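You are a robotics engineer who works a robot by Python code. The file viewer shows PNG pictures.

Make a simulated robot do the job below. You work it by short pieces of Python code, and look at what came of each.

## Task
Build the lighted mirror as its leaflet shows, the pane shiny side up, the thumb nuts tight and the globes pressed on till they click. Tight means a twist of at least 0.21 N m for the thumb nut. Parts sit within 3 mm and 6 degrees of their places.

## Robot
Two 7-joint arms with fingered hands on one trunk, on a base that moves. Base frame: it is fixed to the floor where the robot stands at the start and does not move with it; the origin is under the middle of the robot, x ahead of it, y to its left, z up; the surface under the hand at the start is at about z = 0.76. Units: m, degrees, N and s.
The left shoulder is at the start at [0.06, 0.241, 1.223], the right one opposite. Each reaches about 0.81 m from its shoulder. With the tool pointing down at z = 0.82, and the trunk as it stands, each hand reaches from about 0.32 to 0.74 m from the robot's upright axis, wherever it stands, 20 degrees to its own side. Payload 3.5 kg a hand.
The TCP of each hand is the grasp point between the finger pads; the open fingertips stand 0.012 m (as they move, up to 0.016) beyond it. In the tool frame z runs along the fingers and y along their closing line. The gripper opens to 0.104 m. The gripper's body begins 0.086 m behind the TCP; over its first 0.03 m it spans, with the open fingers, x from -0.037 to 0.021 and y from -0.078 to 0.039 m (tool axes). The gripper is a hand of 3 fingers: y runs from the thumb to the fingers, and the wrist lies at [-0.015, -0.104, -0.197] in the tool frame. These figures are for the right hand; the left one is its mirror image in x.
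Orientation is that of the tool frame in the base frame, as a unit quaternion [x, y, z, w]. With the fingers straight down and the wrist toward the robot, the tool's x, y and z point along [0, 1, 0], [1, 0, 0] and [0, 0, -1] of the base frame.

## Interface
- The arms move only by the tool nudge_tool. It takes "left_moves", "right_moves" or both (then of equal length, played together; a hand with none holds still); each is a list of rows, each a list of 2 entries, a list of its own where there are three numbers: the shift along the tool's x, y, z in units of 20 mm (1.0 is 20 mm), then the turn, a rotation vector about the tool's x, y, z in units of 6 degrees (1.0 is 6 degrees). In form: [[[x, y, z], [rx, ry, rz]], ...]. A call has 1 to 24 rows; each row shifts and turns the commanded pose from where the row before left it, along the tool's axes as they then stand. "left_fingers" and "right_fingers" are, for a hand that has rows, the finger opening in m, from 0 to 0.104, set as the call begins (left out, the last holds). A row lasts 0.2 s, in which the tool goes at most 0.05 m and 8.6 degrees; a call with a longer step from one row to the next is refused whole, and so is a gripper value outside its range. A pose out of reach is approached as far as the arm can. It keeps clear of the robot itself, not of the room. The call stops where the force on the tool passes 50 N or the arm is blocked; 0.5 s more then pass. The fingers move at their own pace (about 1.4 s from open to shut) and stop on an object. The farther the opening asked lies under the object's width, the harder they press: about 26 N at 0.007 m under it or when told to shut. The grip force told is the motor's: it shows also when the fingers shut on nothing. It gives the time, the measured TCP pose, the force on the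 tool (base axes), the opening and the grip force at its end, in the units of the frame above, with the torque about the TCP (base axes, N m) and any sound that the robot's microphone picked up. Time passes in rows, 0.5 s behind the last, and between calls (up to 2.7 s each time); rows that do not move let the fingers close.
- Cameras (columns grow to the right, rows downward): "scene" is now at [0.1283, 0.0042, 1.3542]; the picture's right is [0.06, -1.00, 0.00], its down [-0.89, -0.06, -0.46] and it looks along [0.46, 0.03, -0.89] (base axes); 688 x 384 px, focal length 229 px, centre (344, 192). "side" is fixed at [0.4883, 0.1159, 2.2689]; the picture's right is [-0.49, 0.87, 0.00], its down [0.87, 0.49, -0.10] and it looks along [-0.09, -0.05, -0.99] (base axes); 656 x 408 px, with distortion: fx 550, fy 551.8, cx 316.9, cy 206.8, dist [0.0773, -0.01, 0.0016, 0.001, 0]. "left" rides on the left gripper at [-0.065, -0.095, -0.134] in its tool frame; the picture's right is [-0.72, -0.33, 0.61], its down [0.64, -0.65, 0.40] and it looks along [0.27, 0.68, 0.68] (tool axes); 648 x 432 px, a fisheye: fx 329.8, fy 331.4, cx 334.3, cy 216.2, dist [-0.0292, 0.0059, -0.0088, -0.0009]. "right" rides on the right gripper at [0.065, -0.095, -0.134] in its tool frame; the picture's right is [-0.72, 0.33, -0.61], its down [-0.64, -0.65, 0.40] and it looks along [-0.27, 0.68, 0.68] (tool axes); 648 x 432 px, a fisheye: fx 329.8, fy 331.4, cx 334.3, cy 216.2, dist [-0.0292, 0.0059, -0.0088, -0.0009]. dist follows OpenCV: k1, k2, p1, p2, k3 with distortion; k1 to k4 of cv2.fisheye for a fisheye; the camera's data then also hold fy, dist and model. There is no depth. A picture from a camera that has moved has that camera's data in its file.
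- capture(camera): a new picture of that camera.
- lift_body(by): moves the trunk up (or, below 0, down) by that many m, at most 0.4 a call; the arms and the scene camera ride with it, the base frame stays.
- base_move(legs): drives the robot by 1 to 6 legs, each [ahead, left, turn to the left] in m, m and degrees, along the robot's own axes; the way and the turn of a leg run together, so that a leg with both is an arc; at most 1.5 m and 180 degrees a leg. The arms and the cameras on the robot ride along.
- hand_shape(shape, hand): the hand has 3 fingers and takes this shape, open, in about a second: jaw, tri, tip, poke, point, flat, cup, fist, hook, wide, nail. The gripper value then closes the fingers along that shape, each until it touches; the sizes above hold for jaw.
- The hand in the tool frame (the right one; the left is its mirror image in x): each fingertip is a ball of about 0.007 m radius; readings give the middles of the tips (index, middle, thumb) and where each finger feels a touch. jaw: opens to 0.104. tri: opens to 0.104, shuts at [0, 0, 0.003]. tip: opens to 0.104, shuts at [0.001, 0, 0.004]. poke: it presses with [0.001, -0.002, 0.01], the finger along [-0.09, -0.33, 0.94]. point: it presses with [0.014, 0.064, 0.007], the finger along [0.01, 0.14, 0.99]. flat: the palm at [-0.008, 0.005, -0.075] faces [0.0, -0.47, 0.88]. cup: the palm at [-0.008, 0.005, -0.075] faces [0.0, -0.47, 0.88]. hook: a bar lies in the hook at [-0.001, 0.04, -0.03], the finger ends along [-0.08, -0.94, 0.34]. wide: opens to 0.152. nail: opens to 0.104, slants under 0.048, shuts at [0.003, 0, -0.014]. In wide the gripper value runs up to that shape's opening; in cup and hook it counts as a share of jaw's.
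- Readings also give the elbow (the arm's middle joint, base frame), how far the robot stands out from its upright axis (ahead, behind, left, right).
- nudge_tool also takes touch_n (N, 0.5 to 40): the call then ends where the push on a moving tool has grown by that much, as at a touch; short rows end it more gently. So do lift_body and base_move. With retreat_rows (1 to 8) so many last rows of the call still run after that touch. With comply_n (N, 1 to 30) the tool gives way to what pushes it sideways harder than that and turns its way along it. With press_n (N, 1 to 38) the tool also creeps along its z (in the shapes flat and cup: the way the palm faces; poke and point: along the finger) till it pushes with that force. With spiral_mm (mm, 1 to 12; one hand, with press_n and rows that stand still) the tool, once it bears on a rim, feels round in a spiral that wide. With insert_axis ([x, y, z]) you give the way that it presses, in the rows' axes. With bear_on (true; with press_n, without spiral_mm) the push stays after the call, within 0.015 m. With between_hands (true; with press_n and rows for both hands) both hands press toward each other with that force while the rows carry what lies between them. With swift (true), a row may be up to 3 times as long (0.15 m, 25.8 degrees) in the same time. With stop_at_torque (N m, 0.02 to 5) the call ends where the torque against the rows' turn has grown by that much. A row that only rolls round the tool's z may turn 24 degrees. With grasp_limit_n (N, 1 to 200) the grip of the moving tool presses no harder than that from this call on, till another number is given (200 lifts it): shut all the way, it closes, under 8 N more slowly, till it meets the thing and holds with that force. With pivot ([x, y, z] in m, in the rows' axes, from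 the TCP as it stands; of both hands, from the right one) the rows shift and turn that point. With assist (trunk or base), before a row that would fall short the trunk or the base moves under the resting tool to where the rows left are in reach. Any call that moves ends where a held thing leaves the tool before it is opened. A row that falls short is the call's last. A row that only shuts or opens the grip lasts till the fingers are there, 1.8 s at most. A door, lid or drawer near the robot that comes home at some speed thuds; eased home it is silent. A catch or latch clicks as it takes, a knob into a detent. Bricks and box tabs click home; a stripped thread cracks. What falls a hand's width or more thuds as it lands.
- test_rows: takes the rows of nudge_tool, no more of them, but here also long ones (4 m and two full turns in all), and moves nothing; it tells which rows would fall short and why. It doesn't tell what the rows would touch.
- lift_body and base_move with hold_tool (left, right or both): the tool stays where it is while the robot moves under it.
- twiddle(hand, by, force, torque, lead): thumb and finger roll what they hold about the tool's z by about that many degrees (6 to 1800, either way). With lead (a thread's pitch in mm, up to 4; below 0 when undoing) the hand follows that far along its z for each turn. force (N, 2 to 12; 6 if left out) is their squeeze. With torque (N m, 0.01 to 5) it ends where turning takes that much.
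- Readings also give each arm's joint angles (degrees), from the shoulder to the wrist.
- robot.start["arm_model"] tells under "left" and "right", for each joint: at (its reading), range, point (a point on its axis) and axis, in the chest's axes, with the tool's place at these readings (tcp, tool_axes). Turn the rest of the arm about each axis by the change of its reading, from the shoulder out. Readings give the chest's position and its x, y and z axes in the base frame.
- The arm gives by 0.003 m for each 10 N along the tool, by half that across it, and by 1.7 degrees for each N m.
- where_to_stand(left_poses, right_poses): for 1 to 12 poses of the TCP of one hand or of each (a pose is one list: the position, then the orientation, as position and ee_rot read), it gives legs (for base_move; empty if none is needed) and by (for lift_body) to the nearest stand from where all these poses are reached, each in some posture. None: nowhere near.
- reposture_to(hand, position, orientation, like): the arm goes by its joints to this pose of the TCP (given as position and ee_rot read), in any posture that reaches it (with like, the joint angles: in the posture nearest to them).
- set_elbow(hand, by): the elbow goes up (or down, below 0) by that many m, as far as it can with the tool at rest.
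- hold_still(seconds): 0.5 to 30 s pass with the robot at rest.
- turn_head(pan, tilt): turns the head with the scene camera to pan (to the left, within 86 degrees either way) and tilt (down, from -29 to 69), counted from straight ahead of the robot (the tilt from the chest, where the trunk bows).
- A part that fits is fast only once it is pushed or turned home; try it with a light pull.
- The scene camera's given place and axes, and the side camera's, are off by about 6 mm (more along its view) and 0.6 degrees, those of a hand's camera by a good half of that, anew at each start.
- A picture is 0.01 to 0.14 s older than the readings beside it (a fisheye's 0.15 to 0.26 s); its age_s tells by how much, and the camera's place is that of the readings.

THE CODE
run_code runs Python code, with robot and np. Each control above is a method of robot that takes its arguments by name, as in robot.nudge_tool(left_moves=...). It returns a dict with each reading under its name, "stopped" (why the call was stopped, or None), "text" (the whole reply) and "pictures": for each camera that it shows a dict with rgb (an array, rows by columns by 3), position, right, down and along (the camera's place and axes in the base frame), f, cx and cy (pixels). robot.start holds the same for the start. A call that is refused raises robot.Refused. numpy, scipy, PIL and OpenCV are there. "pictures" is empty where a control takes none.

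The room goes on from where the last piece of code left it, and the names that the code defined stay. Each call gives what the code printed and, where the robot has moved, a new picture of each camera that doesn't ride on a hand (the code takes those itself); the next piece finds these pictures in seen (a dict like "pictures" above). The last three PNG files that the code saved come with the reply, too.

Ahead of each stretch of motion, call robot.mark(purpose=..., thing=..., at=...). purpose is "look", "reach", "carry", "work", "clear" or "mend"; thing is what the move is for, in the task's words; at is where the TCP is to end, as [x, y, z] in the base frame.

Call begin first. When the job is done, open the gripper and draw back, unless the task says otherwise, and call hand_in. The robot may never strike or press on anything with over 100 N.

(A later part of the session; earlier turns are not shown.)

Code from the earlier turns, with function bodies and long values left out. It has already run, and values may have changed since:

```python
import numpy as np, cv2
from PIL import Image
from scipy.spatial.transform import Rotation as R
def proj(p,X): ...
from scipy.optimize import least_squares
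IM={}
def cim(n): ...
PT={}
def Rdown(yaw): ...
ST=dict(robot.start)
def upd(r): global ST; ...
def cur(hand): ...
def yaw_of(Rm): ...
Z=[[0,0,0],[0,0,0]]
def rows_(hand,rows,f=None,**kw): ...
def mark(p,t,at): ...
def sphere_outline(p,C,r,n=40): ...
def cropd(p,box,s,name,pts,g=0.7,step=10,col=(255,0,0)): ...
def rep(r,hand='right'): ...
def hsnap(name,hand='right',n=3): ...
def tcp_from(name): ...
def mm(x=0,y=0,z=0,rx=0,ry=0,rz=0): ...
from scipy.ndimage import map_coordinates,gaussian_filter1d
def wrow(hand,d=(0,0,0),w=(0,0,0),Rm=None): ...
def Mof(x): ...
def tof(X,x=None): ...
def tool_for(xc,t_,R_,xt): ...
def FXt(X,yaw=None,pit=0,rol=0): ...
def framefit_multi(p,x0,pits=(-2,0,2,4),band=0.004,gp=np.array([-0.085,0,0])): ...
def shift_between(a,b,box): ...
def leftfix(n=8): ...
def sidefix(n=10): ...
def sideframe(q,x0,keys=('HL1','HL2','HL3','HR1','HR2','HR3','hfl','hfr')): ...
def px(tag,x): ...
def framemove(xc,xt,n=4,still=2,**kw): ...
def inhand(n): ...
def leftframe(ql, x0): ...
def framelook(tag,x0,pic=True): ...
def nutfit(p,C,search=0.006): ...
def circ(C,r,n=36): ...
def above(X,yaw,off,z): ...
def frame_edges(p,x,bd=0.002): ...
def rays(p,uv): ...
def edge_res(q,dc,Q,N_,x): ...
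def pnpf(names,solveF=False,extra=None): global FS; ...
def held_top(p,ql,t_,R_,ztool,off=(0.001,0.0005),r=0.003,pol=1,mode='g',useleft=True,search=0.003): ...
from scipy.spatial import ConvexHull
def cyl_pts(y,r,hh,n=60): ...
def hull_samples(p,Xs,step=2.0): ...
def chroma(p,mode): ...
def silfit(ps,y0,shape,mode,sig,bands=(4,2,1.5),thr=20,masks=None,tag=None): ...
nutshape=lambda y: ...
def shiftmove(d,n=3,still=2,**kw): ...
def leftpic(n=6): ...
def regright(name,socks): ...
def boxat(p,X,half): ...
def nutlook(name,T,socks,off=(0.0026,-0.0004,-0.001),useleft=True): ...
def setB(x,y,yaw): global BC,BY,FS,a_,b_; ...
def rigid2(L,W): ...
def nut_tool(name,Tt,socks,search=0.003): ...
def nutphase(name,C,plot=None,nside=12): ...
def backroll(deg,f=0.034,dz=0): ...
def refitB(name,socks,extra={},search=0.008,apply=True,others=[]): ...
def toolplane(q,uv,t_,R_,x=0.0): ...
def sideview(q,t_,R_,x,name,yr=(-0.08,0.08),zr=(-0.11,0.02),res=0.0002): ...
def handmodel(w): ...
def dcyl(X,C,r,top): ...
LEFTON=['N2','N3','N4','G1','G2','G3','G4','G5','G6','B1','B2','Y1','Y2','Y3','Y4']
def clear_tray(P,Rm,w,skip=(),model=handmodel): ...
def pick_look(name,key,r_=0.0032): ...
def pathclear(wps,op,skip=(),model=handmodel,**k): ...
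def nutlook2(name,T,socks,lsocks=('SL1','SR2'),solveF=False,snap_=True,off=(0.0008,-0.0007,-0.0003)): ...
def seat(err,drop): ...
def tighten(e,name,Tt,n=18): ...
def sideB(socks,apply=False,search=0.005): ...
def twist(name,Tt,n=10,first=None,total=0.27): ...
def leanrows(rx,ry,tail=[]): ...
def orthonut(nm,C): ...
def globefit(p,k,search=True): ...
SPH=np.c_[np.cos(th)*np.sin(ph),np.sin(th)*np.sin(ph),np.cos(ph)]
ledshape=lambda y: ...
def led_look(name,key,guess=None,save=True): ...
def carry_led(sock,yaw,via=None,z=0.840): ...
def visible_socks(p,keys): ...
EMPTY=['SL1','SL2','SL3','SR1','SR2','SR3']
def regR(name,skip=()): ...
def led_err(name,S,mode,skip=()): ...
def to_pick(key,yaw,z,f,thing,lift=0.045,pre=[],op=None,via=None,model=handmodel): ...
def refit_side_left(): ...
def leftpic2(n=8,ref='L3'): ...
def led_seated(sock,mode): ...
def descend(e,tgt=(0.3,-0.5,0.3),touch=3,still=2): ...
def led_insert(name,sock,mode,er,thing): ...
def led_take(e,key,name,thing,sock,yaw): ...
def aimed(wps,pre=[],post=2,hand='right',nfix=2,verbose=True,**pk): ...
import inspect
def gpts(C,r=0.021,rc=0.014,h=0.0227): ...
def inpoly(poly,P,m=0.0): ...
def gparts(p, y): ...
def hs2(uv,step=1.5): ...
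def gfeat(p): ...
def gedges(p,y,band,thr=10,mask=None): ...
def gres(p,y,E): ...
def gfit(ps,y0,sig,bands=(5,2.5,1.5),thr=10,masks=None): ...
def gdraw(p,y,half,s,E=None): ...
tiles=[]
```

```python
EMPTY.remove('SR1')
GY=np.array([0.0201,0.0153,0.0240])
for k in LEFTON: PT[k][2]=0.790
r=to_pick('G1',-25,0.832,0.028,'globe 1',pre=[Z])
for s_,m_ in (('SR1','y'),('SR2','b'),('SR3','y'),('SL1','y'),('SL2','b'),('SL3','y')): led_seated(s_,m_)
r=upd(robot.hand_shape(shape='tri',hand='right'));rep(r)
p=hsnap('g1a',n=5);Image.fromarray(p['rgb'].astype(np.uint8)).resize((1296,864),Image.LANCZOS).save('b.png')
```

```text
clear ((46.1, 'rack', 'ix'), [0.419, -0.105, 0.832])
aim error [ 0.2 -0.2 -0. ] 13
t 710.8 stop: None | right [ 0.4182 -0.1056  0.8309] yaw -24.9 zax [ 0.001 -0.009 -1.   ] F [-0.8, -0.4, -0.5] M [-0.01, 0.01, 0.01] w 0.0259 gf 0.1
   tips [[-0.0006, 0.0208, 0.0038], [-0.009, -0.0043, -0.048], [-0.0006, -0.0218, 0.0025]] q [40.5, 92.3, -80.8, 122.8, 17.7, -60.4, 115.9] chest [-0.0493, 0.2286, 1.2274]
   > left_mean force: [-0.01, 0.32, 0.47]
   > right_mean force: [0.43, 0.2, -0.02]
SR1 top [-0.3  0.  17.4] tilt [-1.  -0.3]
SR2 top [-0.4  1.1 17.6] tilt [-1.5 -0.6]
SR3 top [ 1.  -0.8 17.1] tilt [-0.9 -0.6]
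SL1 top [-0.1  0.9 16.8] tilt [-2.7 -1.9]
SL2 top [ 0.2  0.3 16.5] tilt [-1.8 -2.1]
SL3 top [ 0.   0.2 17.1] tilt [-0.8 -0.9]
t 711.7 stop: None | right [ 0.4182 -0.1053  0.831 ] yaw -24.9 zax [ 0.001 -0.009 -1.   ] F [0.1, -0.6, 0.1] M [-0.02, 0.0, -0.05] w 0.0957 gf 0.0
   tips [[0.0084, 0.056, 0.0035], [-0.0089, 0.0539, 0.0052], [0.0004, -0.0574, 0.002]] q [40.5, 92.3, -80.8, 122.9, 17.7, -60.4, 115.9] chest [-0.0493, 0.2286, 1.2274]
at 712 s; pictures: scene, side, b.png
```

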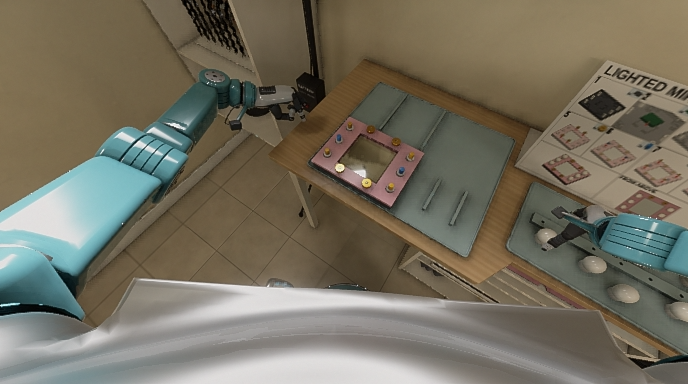

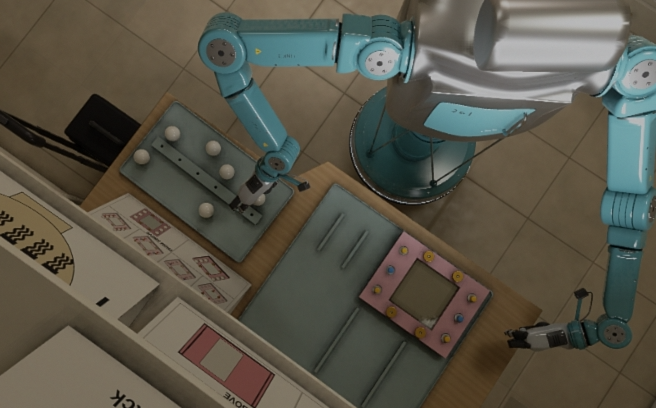

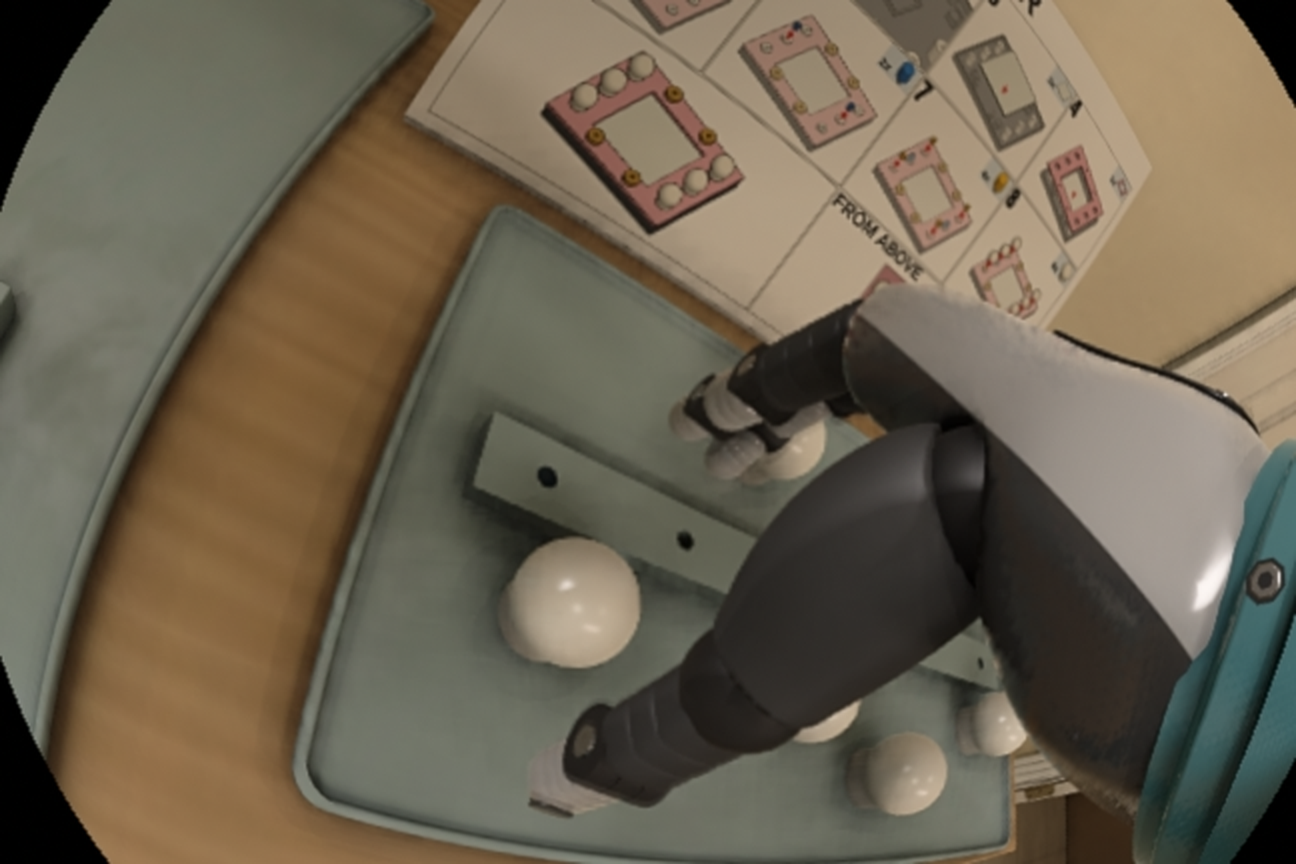

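```python
def fingermask(p,t_,R_,grow=0.002):
    T=np.array(ST['right_fingertips']);caps=[]
    for i,tp in enumerate(T):
        sg=-1 if i==2 else 1
        ch=np.array([np.r_[tp,0.0075],np.r_[tp+[0,sg*0.008,-0.016],0.009],np.r_[tp[0],tp[1]+sg*0.006,-0.05,0.0115],[tp[0],sg*0.032,-0.075,0.016]])
        if i==2: caps=ch
    pts=np.array([caps[i]*(1-s)+caps[i+1]*s for i in range(3) for s in np.linspace(0,1,8)])
    W=t_+pts[:,:3]@R_.T;uv=proj(p,W);rad=(pts[:,3]+grow)*330/np.linalg.norm(W-p['position'],axis=1)
    return lambda Pn:(np.linalg.norm(Pn[:,None]-uv[None],axis=2)-rad[None]).min(1)>0
def globe_look(name,key,guess=None,snap_=True):
    p=hsnap(name,n=5) if snap_ else cim(name);t_,R_=tcp_from(name)
    C=PT[key].copy() if guess is None else t_+R_@np.array(guess)
    C=p['position']+(C-p['position'])*(0.790-p['position'][2])/(C[2]-p['position'][2])
    y,sd,E=gfit([p],np.r_[C,0,0,GY],[.004,.004,.002,.3,.3,.00003,.0001,.0002],bands=(7,3,1.5),masks=[fingermask(p,t_,R_)])
    e=R_.T@(y[:3]-t_);print(key,np.round(y[:3],4),'tool',np.round(e*1e3,1),'sd',np.round(sd[:3]*1e3,1),'n',len(E[0][0][0]),len(E[0][1][0]),'res',np.round(np.median(np.abs(gres(p,y,E[0]))),2))
    Image.fromarray(gdraw(p,y,75,6)).save('a.png')
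    return e
e=globe_look('g1a','G1',snap_=False)
```

```text
G1 [ 0.4186 -0.1036  0.7899] tool [-0.   0.4 41.1] sd [0.2 0.3 0.4] n 101 36 res 0.1
at 712 s; pictures: a.png
```

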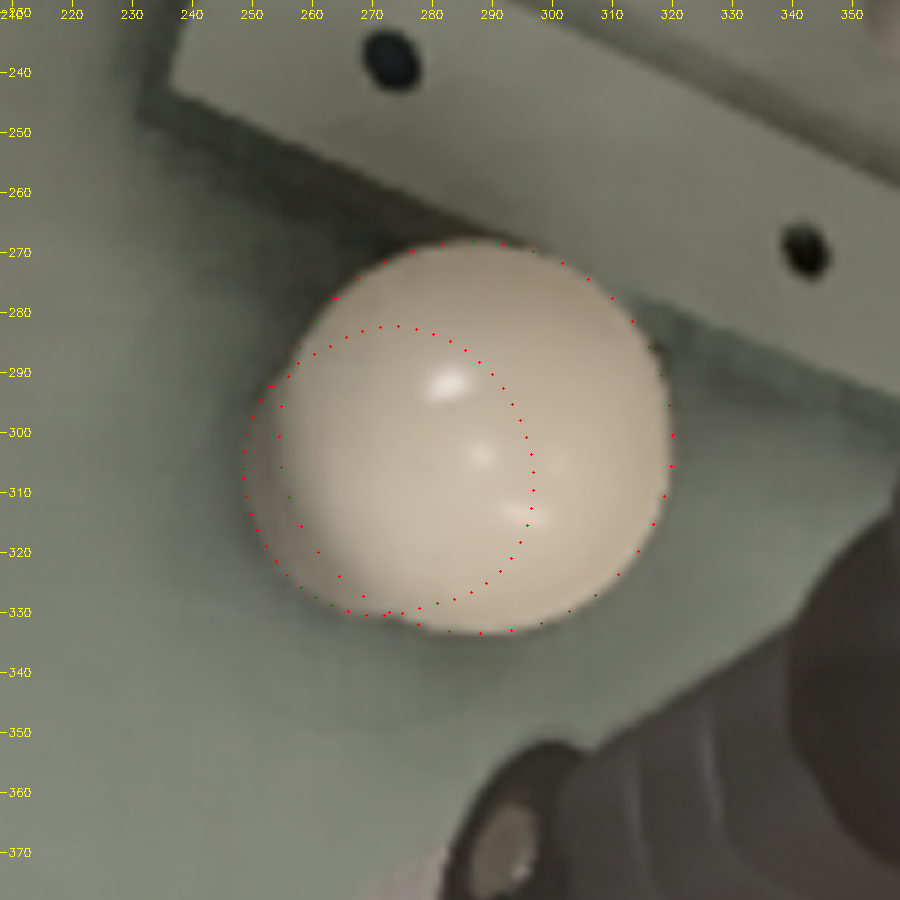

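```python
def descend2(e,tgt,f=None,touch=4,still=2):
    d=e*1e3-np.array(tgt);wl=[.45,.4,.15,0];wz=[.18,.32,.32,.18]
    rows=[mm(d[0]*a,d[1]*a,d[2]*b,0,0,0) for a,b in zip(wl,wz)]+[Z]*still
    t=robot.test_rows(right_moves=rows)['text'];assert t.startswith('every'),t
    return rows_('right',rows,f=f,touch_n=touch)
mark('reach','globe 1',[0.4186,-0.1045,0.796])
r=descend2(e,(0,0,6),f=0.054)
e=globe_look('g1b','G1',guess=(0,0,0.006))
```

```text
t 713.9 stop: None | right [ 0.4185 -0.1049  0.798 ] yaw -24.9 zax [ 0.002 -0.006 -1.   ] F [0.6, -0.8, -0.3] M [0.02, 0.01, 0.04] w 0.0538 gf 0.1
   tips [[0.0093, 0.0339, 0.0036], [-0.0083, 0.033, 0.0035], [0.0003, -0.0345, 0.0029]] q [38.2, 87.7, -82.3, 117.5, 13.6, -58.8, 119.0] chest [-0.0493, 0.2286, 1.2274]
   > left_mean force: [0.14, 0.35, -0.13]
   > right_mean force: [0.15, 0.26, -0.35]
G1 [ 0.4183 -0.1032  0.7901] tool [-0.1 -1.6  7.9] sd [0.2 0.3 0.4] n 78 38 res 0.11
at 714 s; pictures: scene, side, a.png
```

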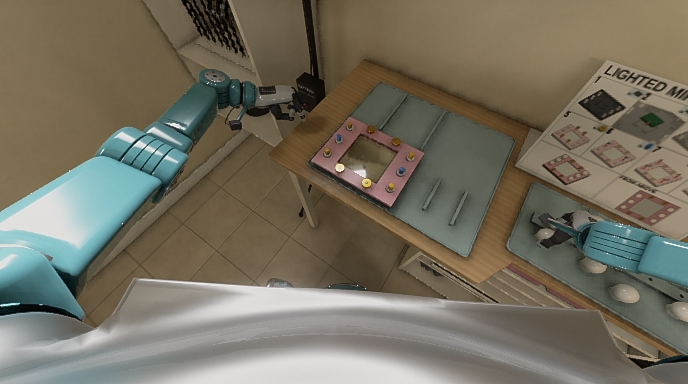

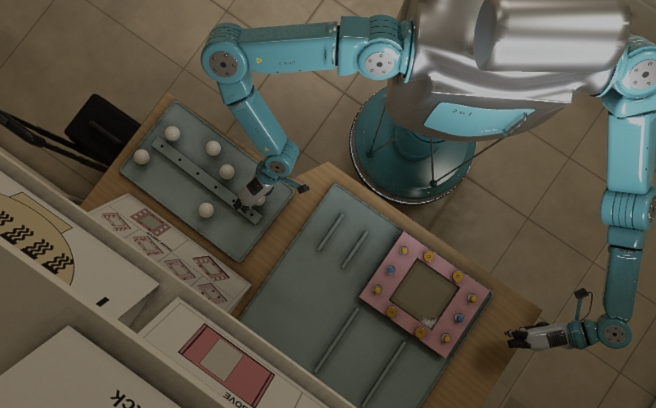

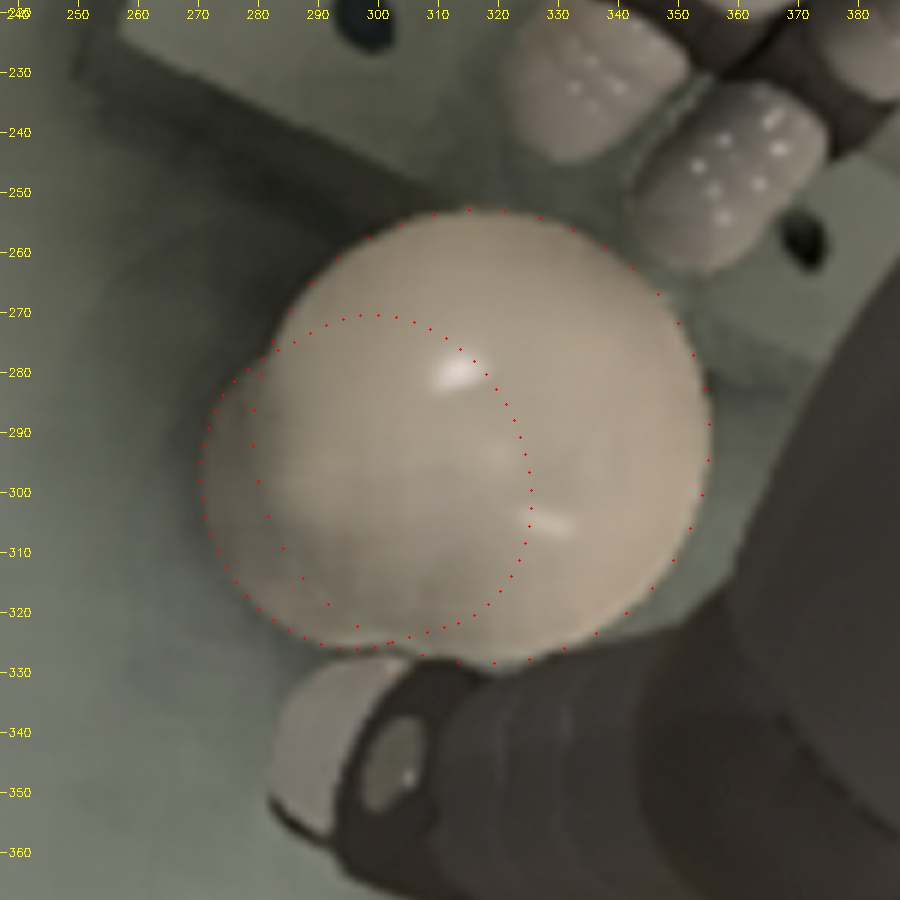

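```python
r=rows_('right',[mm(0,-1.3,2.0,0,0,0),Z,Z,Z],f=0.025,grasp_limit_n=7)
e=globe_look('g1c','G1',guess=(0,0,0.006))
```

```text
t 715.2 stop: None | right [ 0.419  -0.1061  0.795 ] yaw -24.8 zax [ 0.001 -0.009 -1.   ] F [0.7, 0.5, 1.5] M [-0.01, -0.01, -0.01] w 0.0325 gf 7.0
   tips [[0.0089, 0.0232, 0.0039], [-0.008, 0.0231, 0.0036], [0.0003, -0.0248, 0.0031]] q [38.0, 87.4, -82.4, 117.1, 13.3, -58.7, 119.2] chest [-0.0493, 0.2286, 1.2274]
   > left_mean force: [-0.02, 0.04, -0.04]
   > right_mean force: [0.04, -0.28, -0.08]
   > right_touch: [[0.0064, 0.0184, 0.0041], [-0.0096, 0.0175, 0.004], [-0.0001, -0.0195, 0.0029]]
G1 [ 0.4197 -0.104   0.7909] tool [-0.2 -0.4  5.6] sd [0.3 0.4 0.5] n 65 35 res 0.15
at 715 s; pictures: scene, side, a.png
```

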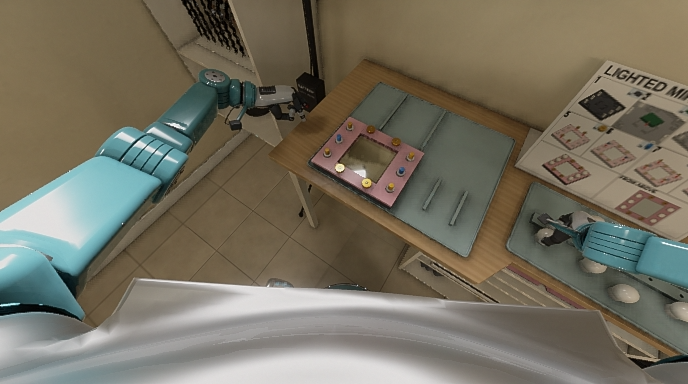

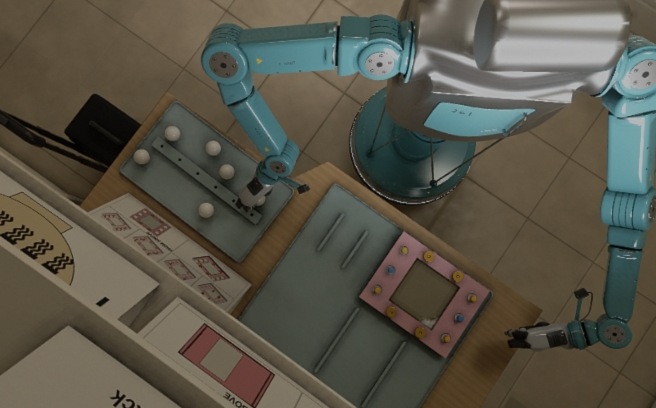

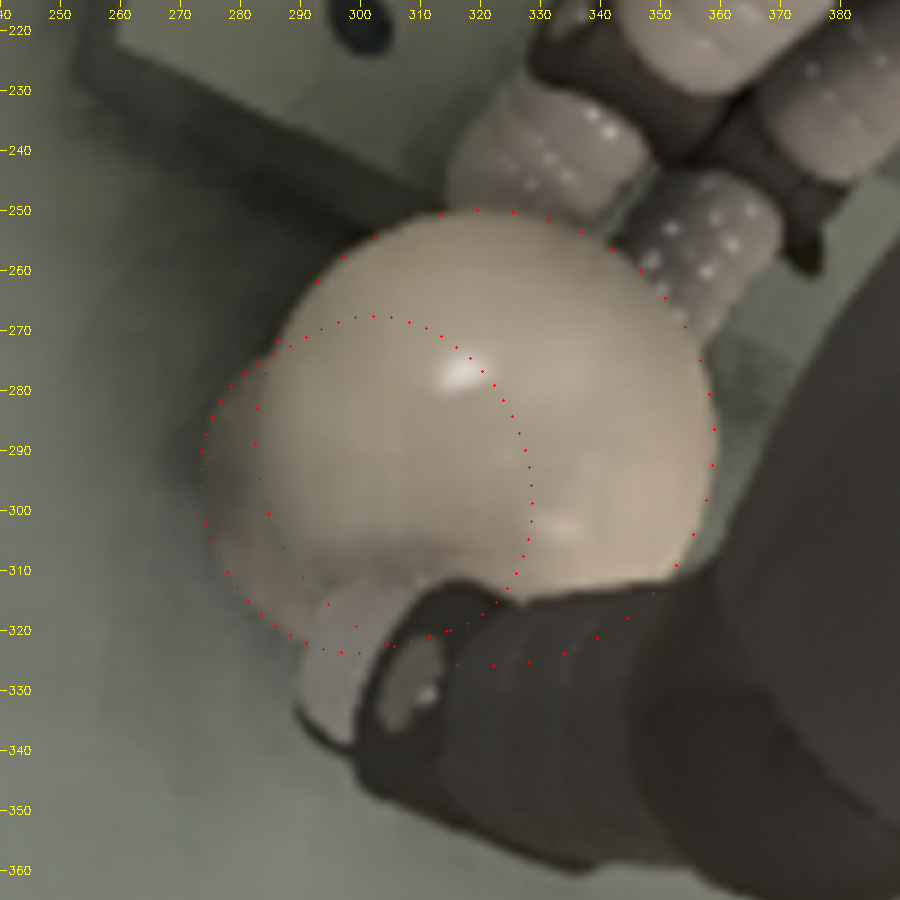

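```python
def carry_globe(sock,yaw,thing,z=0.859,zc=0.886,grip=14,off=(0,-0.0005)):
    pr,Rr=cur('right');S=PT[sock];Ph=above(S,yaw,off,z);y0=yaw_of(Rr)
    dirn=(Ph-pr)[:2]/np.linalg.norm((Ph-pr)[:2])
    wps=[(pr+[0,0,0.062],y0+(yaw-y0)*0.05),(np.r_[pr[:2]+dirn*0.07,zc],y0+(yaw-y0)*0.16),(np.r_[Ph[:2]-dirn*0.022,zc],yaw-(yaw-y0)*0.06),(Ph,yaw)]
    rows=aimed(wps,v=0.047,w=8.3,blend=0.03)
    mark('carry',thing,Ph.tolist())
    return rows_('right',rows,f=0.015,grasp_limit_n=grip)
def globe_err(name,sock,guess=(0,-0.0005,0.0055),tilt_sd=3):
    S=PT[sock];p=regR(name);q=leftpic2();t_,R_=tcp_from(name)
    y,sd,E=gfit([p,q],np.r_[t_+R_@np.array(guess),0,0,GY],[.002,.002,.002,tilt_sd,tilt_sd,.00003,.0001,.0002],bands=(4,2,1.5),masks=[fingermask(p,t_,R_),None])
    axd=R.from_rotvec([y[3],y[4],0],degrees=True).as_matrix()@[0,0,-1.];bot=y[:3]+axd*y[7]
    print('centre',np.round((y[:3]-S)*1e3,1),'tilt',np.round(y[3:5],1),'sd',np.round(sd[:3]*1e3,1),np.round(sd[3:5],1),'tool',np.round(R_.T@(y[:3]-t_)*1e3,1),'collar bottom',np.round((bot-S)*1e3,1),'res',[np.round(np.median(np.abs(gres(a,y,b))),2) for a,b in zip((p,q),E)])
    T=[]
    for a,half,s in((p,66,5),(q,44 if sock[1]=='L' else 33,7.5 if sock[1]=='L' else 10)):
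        so,col=gparts(a,y);pts=np.r_[so[::3],hs2(col,3)[0],proj(a,circ(S,0.0118))]
        T.append(np.array(Image.fromarray(cropd(a,boxat(a,y[:3]-[0,0,0.016],half),int(s),None,pts,0.6)).resize((660,660))))
    Image.fromarray(np.concatenate(T,1)).save('a.png')
    return y,bot-S
LEFTON.remove('G1')
r=carry_globe('SL1',35,'globe 1')
y,er=globe_err('g1d','SL1')
```

```text
aim error [-0.6  0.9  2.9] 17
t 719.0 stop: None | right [0.3703 0.5127 0.857 ] yaw 35.1 zax [-0.002  0.005 -1.   ] F [-1.1, 0.1, 0.6] M [0.0, 0.0, -0.01] w 0.0306 gf 13.9
   tips [[0.0092, 0.0215, 0.0033], [-0.0086, 0.0213, 0.0041], [-0.0003, -0.0238, 0.0035]] q [67.7, -1.3, -83.1, 71.0, 26.7, -70.5, 67.6] chest [-0.0478, 0.2295, 1.2254]
   > left_mean force: [0.15, 0.34, -0.07]
   > right_mean force: [-0.08, 0.61, -0.39]
   > right_touch: [[0.0066, 0.0181, 0.0046], [-0.0076, 0.0176, 0.0034], [-0.0007, -0.0193, 0.0031]]
['NTnl']
g1d corr [-0.6 -0.8 -0.4] [ 0.09 -0.04  0.07] pts [-0.5  0. ] edges 27 0.36
centre [-2.1 -2.  46.8] tilt [1.3 1. ] sd [0.1 0.1 0.1] [0.4 0.5] tool [-0.3 -1.3  4.8] collar bottom [-2.5 -1.5 22.6] res [np.float64(0.26), np.float64(0.29)]
at 719 s; pictures: scene, side, a.png
```

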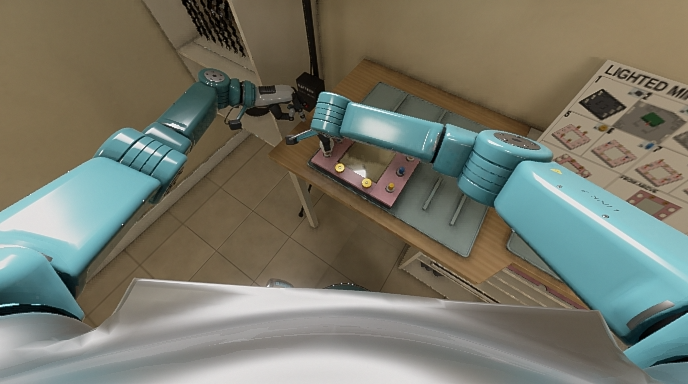

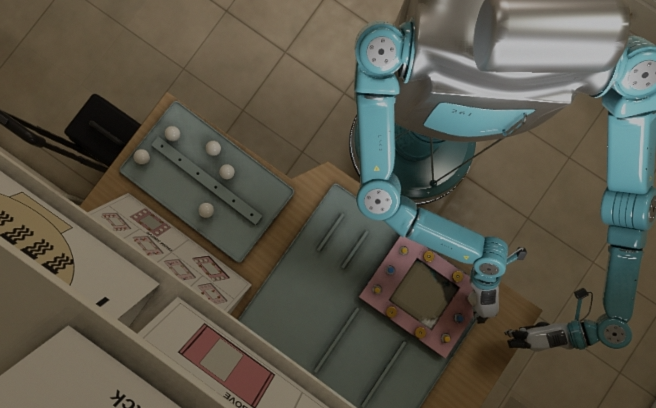

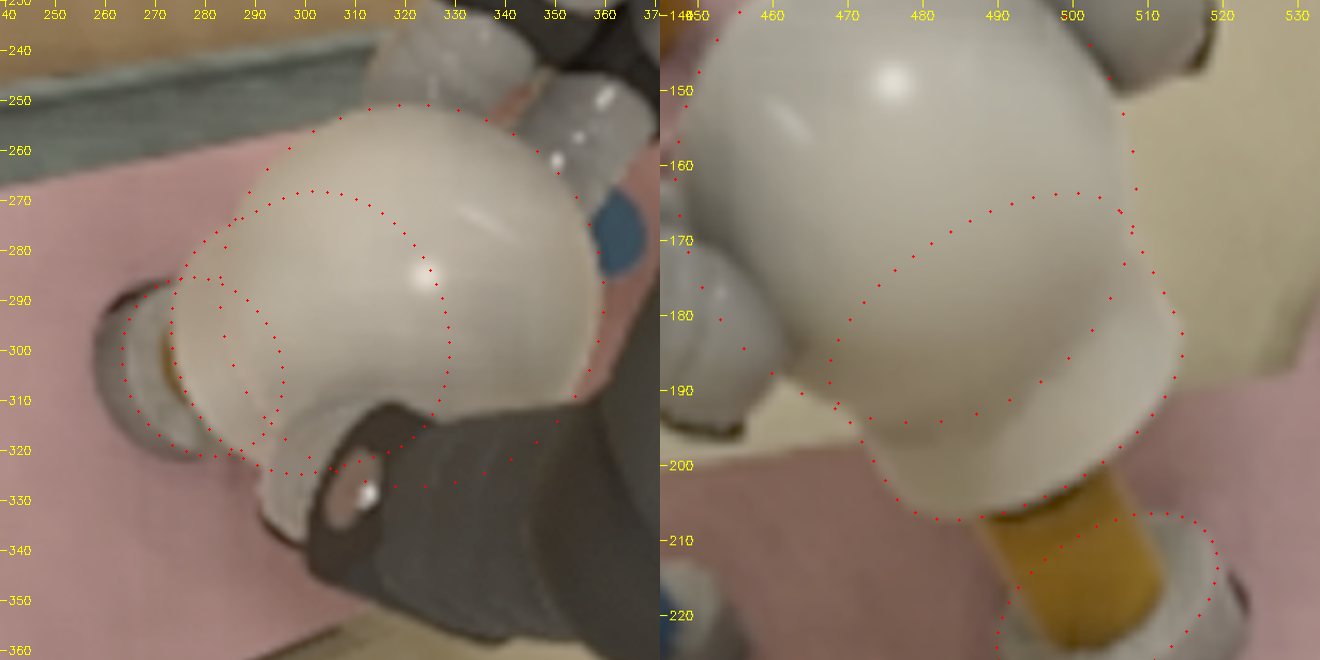

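```python
def globe_down(er,zt=0.003):
    d=np.array([-er[0],-er[1],-(er[2]-zt)])
    rows=[wrow('right',d*[.55,.55,.12]),wrow('right',d*[.38,.38,.25]),wrow('right',d*[0,0,.38]),wrow('right',d*[0,0,.25]),Z,Z]
    t=robot.test_rows(right_moves=rows)['text'];assert t.startswith('every'),t
    return rows_('right',rows,touch_n=3)
mark('carry','globe 1',[PT['SL1'][0],PT['SL1'][1],0.838])
r=globe_down(er)
y,er=globe_err('g1e','SL1')
```

```text
t 720.5 stop: None | right [0.3729 0.5151 0.8397] yaw 35.0 zax [-0.003  0.008 -1.   ] F [0.3, 0.2, -0.8] M [-0.03, -0.02, 0.0] w 0.0306 gf 14.0
   tips [[0.0092, 0.0215, 0.0033], [-0.0086, 0.0213, 0.0041], [-0.0003, -0.0238, 0.0035]] q [68.6, -2.2, -87.5, 67.2, 28.1, -66.2, 70.0] chest [-0.0486, 0.2289, 1.2254]
   > left_mean force: [0.14, 0.08, -0.42]
   > right_mean force: [-0.09, 0.23, 0.39]
   > right_touch: [[0.007, 0.0181, 0.0046], [-0.0082, 0.0179, 0.0034], [-0.0007, -0.0188, 0.0025]]
[]
g1e corr [ 0.2 -1.1 -0.6] [0.1  0.02 0.04] pts [] edges 25 0.30
centre [ 2.   0.2 27.9] tilt [0.3 1.8] sd [0.1 0.1 0.1] [0.5 0.5] tool [-0.4 -0.8  6. ] collar bottom [1.3 0.3 4. ] res [np.float64(0.32), np.float64(0.33)]
at 721 s; pictures: scene, side, a.png
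```

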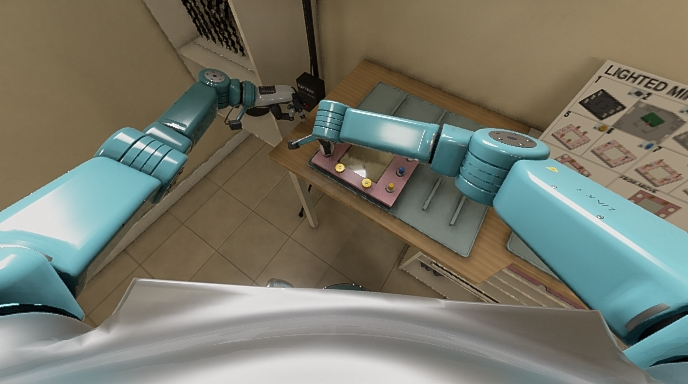

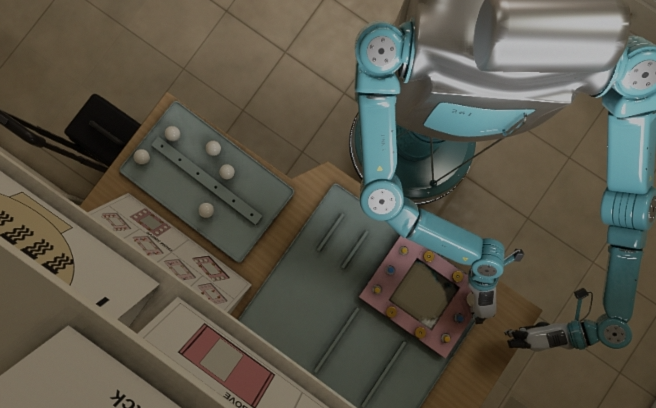

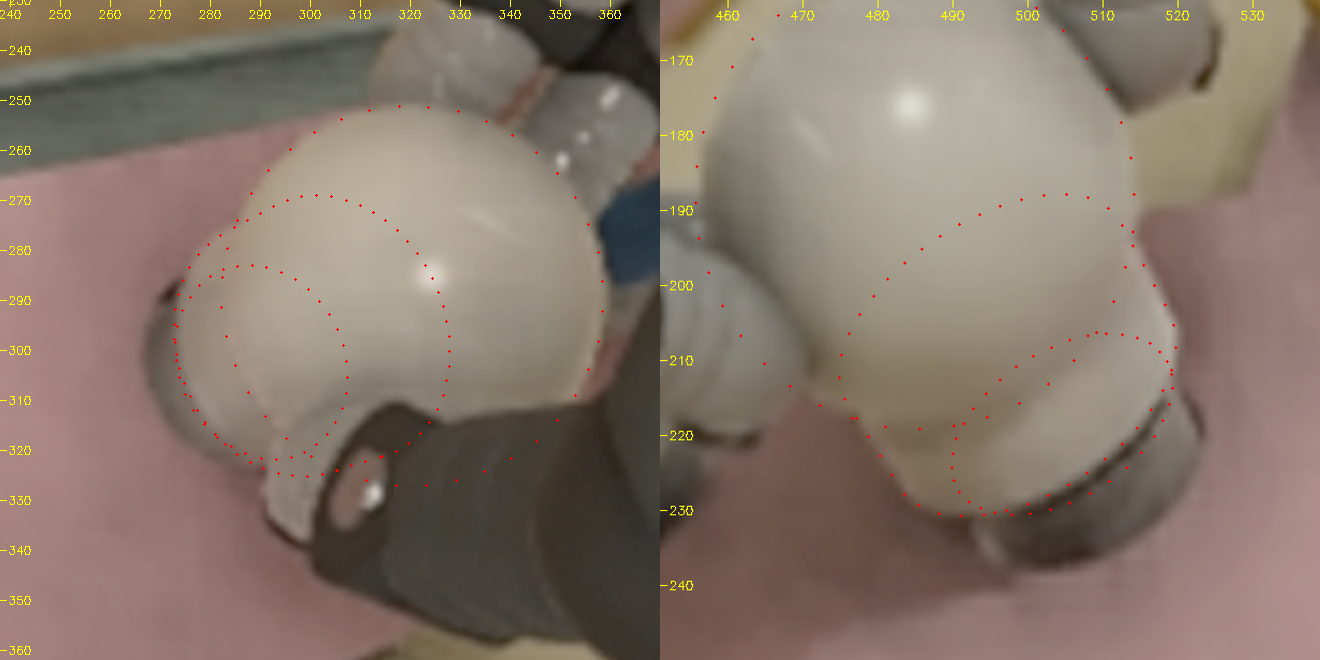

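```python
mark('work','globe 1',[PT['SL1'][0],PT['SL1'][1],0.830])
r=rows_('right',[wrow('right',(-0.0009,-0.0002,0))]+[Z]*9,press_n=4)
y,er=globe_err('g1f','SL1')
```

```text
t 722.7 stop: None | right [0.3718 0.5136 0.8283] yaw 35.0 zax [ 0.002  0.008 -1.   ] F [0.0, -1.2, 4.5] M [-0.01, -0.08, 0.02] w 0.0306 gf 14.1
   tips [[0.0088, 0.0216, 0.0039], [-0.0086, 0.0213, 0.0041], [-0.0003, -0.0238, 0.0035]] q [67.6, -2.7, -87.8, 65.9, 27.0, -65.0, 70.2] chest [-0.0488, 0.2286, 1.2254]
   > left_mean force: [0.15, 0.01, 0.0]
   > right_mean force: [0.12, -0.04, 1.3]
   > right_touch: [[0.0066, 0.0183, 0.0044], [-0.0078, 0.018, 0.0037], [-0.0007, -0.0186, 0.0029]]
   > heard: snap
[]
g1f corr [-0.7 -1.1 -0.5] [ 0.1  -0.06  0.09] pts [] edges 25 0.17
centre [ 0.5 -0.1 18.2] tilt [-0.8  0.1] sd [0.1 0.1 0.1] [0.5 0.5] tool [-0.5 -1.1  5.2] collar bottom [ 0.5 -0.5 -5.7] res [np.float64(0.27), np.float64(0.3)]
at 723 s; pictures: scene, side, a.png
```

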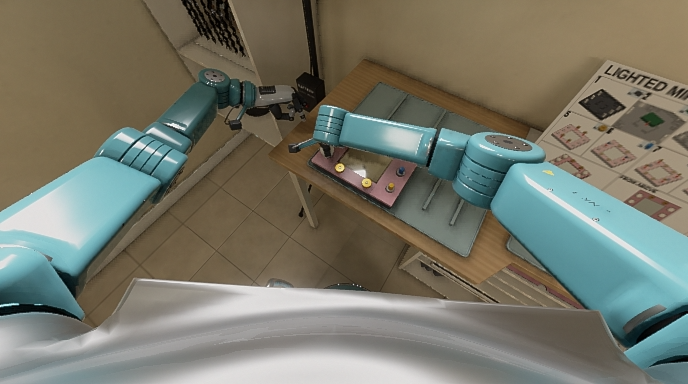

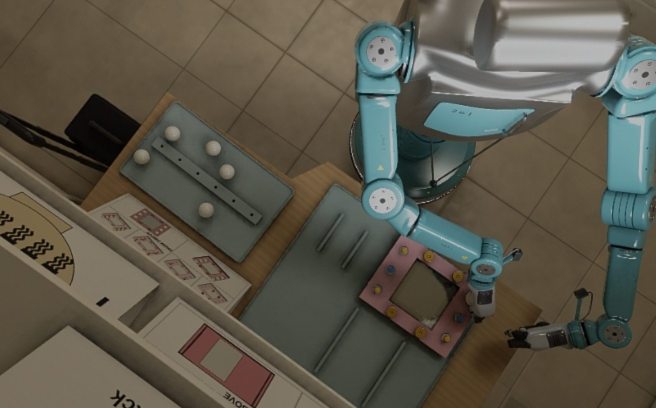

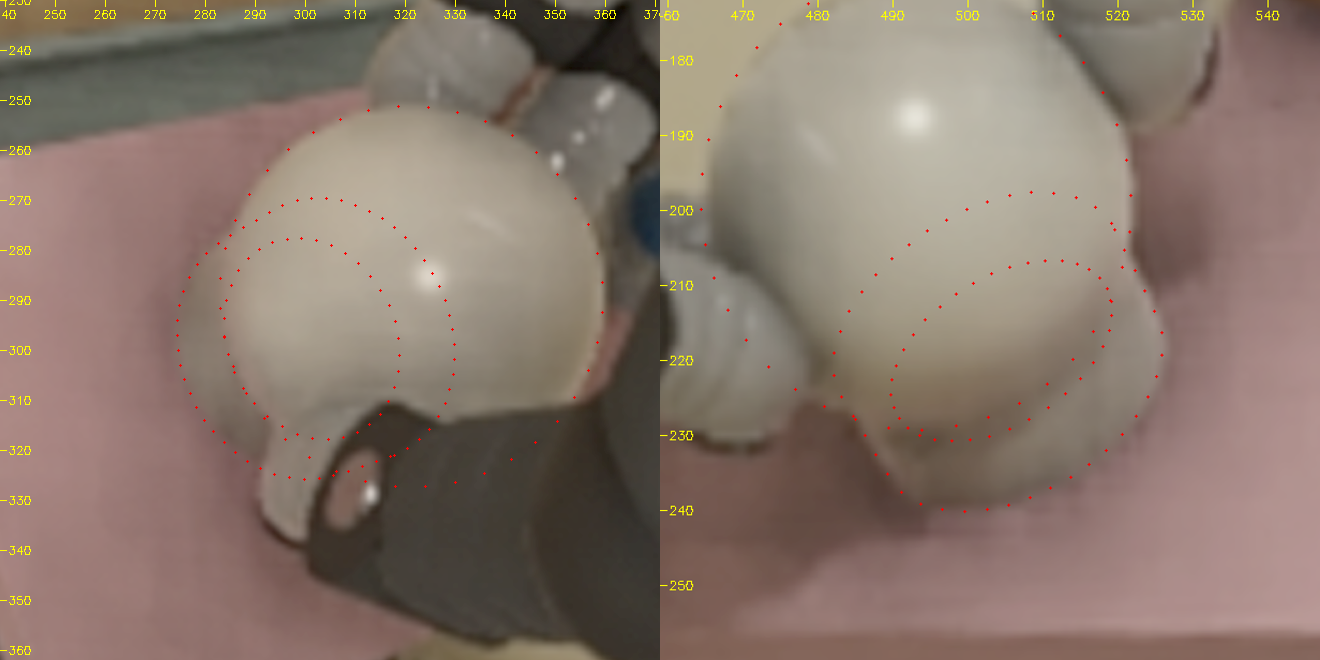

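```python
mark('work','globe 1',[PT['SL1'][0],PT['SL1'][1],0.831])
r=rows_('right',[wrow('right',(0,0,0.0012))]*3+[Z]*3)
y,er=globe_err('g1g','SL1')
```

```text
t 724.0 stop: None | right [0.3722 0.5154 0.8299] yaw 35.0 zax [ 0.001  0.006 -1.   ] F [0.8, -0.3, -2.2] M [0.02, -0.03, 0.0] w 0.0305 gf 14.1
   tips [[0.0085, 0.0214, 0.0042], [-0.0086, 0.0213, 0.0041], [-0.0003, -0.0238, 0.0035]] q [67.6, -2.6, -87.7, 66.2, 27.2, -65.3, 70.2] chest [-0.0484, 0.229, 1.2253]
   > left_mean force: [0.09, 0.18, 0.12]
   > right_mean force: [0.27, 0.46, -1.43]
   > right_touch: [[0.0068, 0.0186, 0.0041], [-0.008, 0.0181, 0.0047], [-0.0007, -0.0192, 0.0037]]
[]
g1g corr [-0.3 -0.8  0.1] [ 0.12 -0.12  0.05] pts [] edges 26 0.20
centre [ 0.5 -0.1 18.3] tilt [-0.6  0.5] sd [0.1 0.1 0.1] [0.5 0.5] tool [-0.8 -0.5  6.5] collar bottom [ 0.3 -0.4 -5.6] res [np.float64(0.25), np.float64(0.31)]
at 724 s; pictures: scene, side, a.png
```

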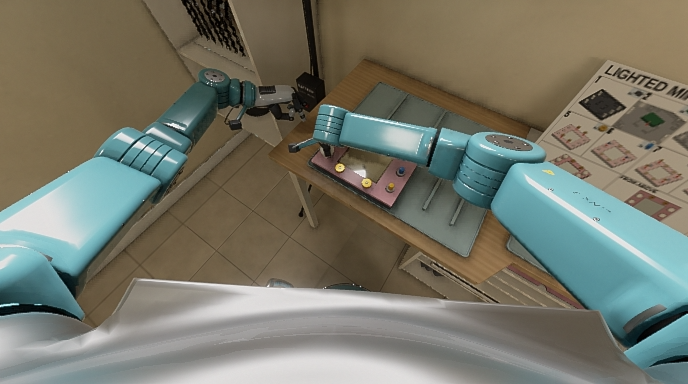

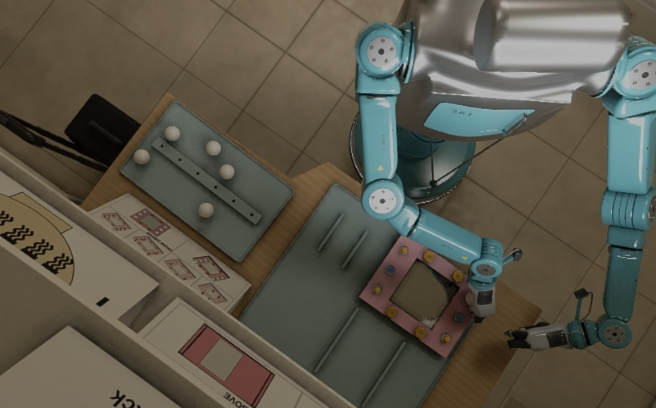

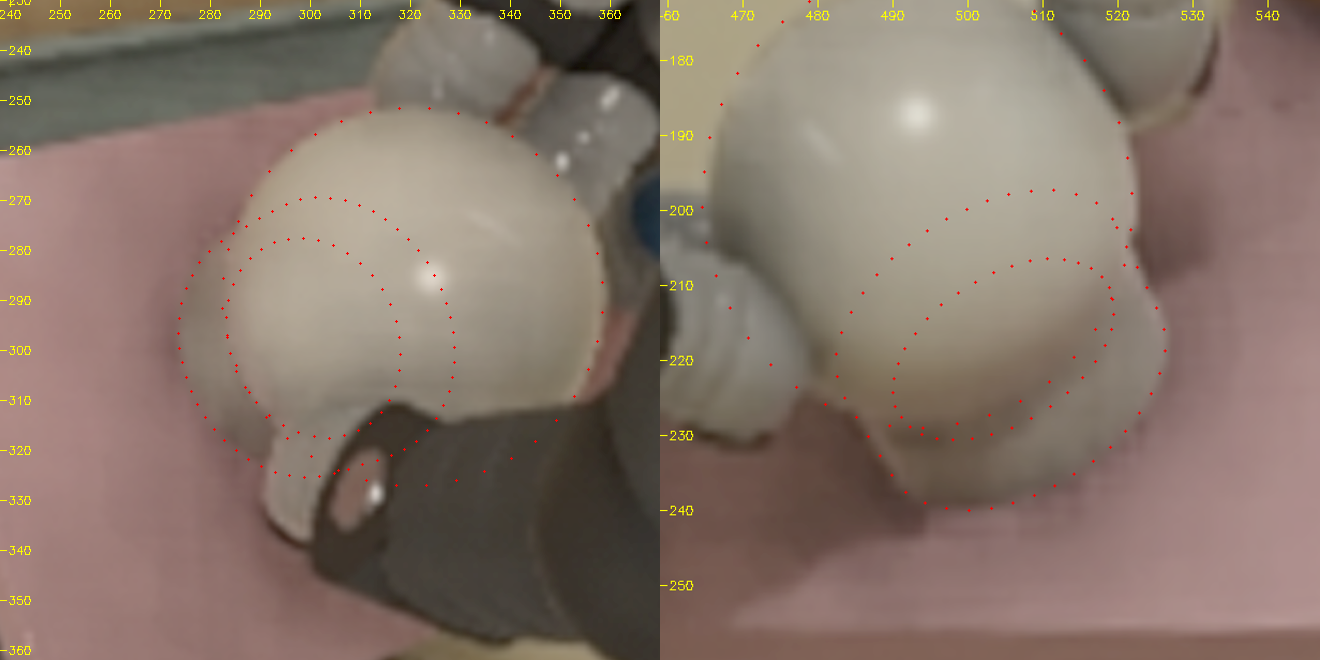

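```python
def trimodel(w):
    ty=w/2+0.007;o=[];nm=[]
    for n_,x,sg in(('th',0,-1),('ix',0.009,1),('md',-0.0085,1)):
        c=np.array([(x,sg*ty,0.0035,0.0075),(x,sg*(ty+0.008),-0.013,0.009),(x,sg*(ty+0.010),-0.04,0.0105),(x,sg*0.032,-0.075,0.014)])
        for i in range(3):
            for s in np.linspace(0,1,7): o.append(c[i]*(1-s)+c[i+1]*s);nm.append(n_)
    return np.array(o),nm
for k,yw in (('G3',-40),('G2',-45),('G4',-55),('G5',-70),('G6',-65)):
    P=PT[k].copy();P[2]=0.796;print(k,yw,clear_tray(P,Rdown(yw),0.054,[k],trimodel))
r=to_pick('G3',-35,0.824,0.054,'globe 2',pre=[Z,Z],model=trimodel)
e=globe_look('g2a','G3')
```

```text
G3 -40 [(9.6, 'rack', 'ix'), (40.6, 'G4', 'md'), (55.4, 'G2', 'ix')]
G2 -45 [(19.6, 'rim', 'ix'), (19.9, 'rack', 'th'), (66.1, 'G3', 'th')]
G4 -55 [(31.1, 'rack', 'ix'), (39.9, 'G3', 'th'), (49.8, 'G5', 'md')]
G5 -70 [(10.0, 'rack', 'ix'), (46.0, 'G6', 'ix'), (49.8, 'G4', 'th')]
G6 -65 [(20.9, 'rack', 'th'), (30.3, 'rim', 'ix'), (50.8, 'G5', 'th')]
clear ((37.4, 'rack', 'ix'), [0.398, -0.214, 0.824])
aim error [-0.8 -0.9  3.3] 22
t 729.8 stop: None | right [ 0.396  -0.2143  0.8233] yaw -35.0 zax [ 0.  0. -1.] F [-0.5, 0.2, -0.5] M [-0.01, -0.02, -0.03] w 0.0521 gf 0.1
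   tips [[0.0086, 0.0327, 0.0038], [-0.0089, 0.0341, 0.0043], [0.0001, -0.0353, 0.0031]] q [47.6, 101.4, -96.6, 114.8, 15.4, -46.7, 124.4] chest [-0.05, 0.2295, 1.2274]
   > left_mean force: [-0.2, -0.18, 0.14]
   > right_mean force: [0.18, -0.05, -0.58]
G3 [ 0.3983 -0.2129  0.7906] tool [ 1.1  0.4 31.9] sd [0.1 0.3 0.4] n 89 38 res 0.1
at 730 s; pictures: scene, side, a.png
```

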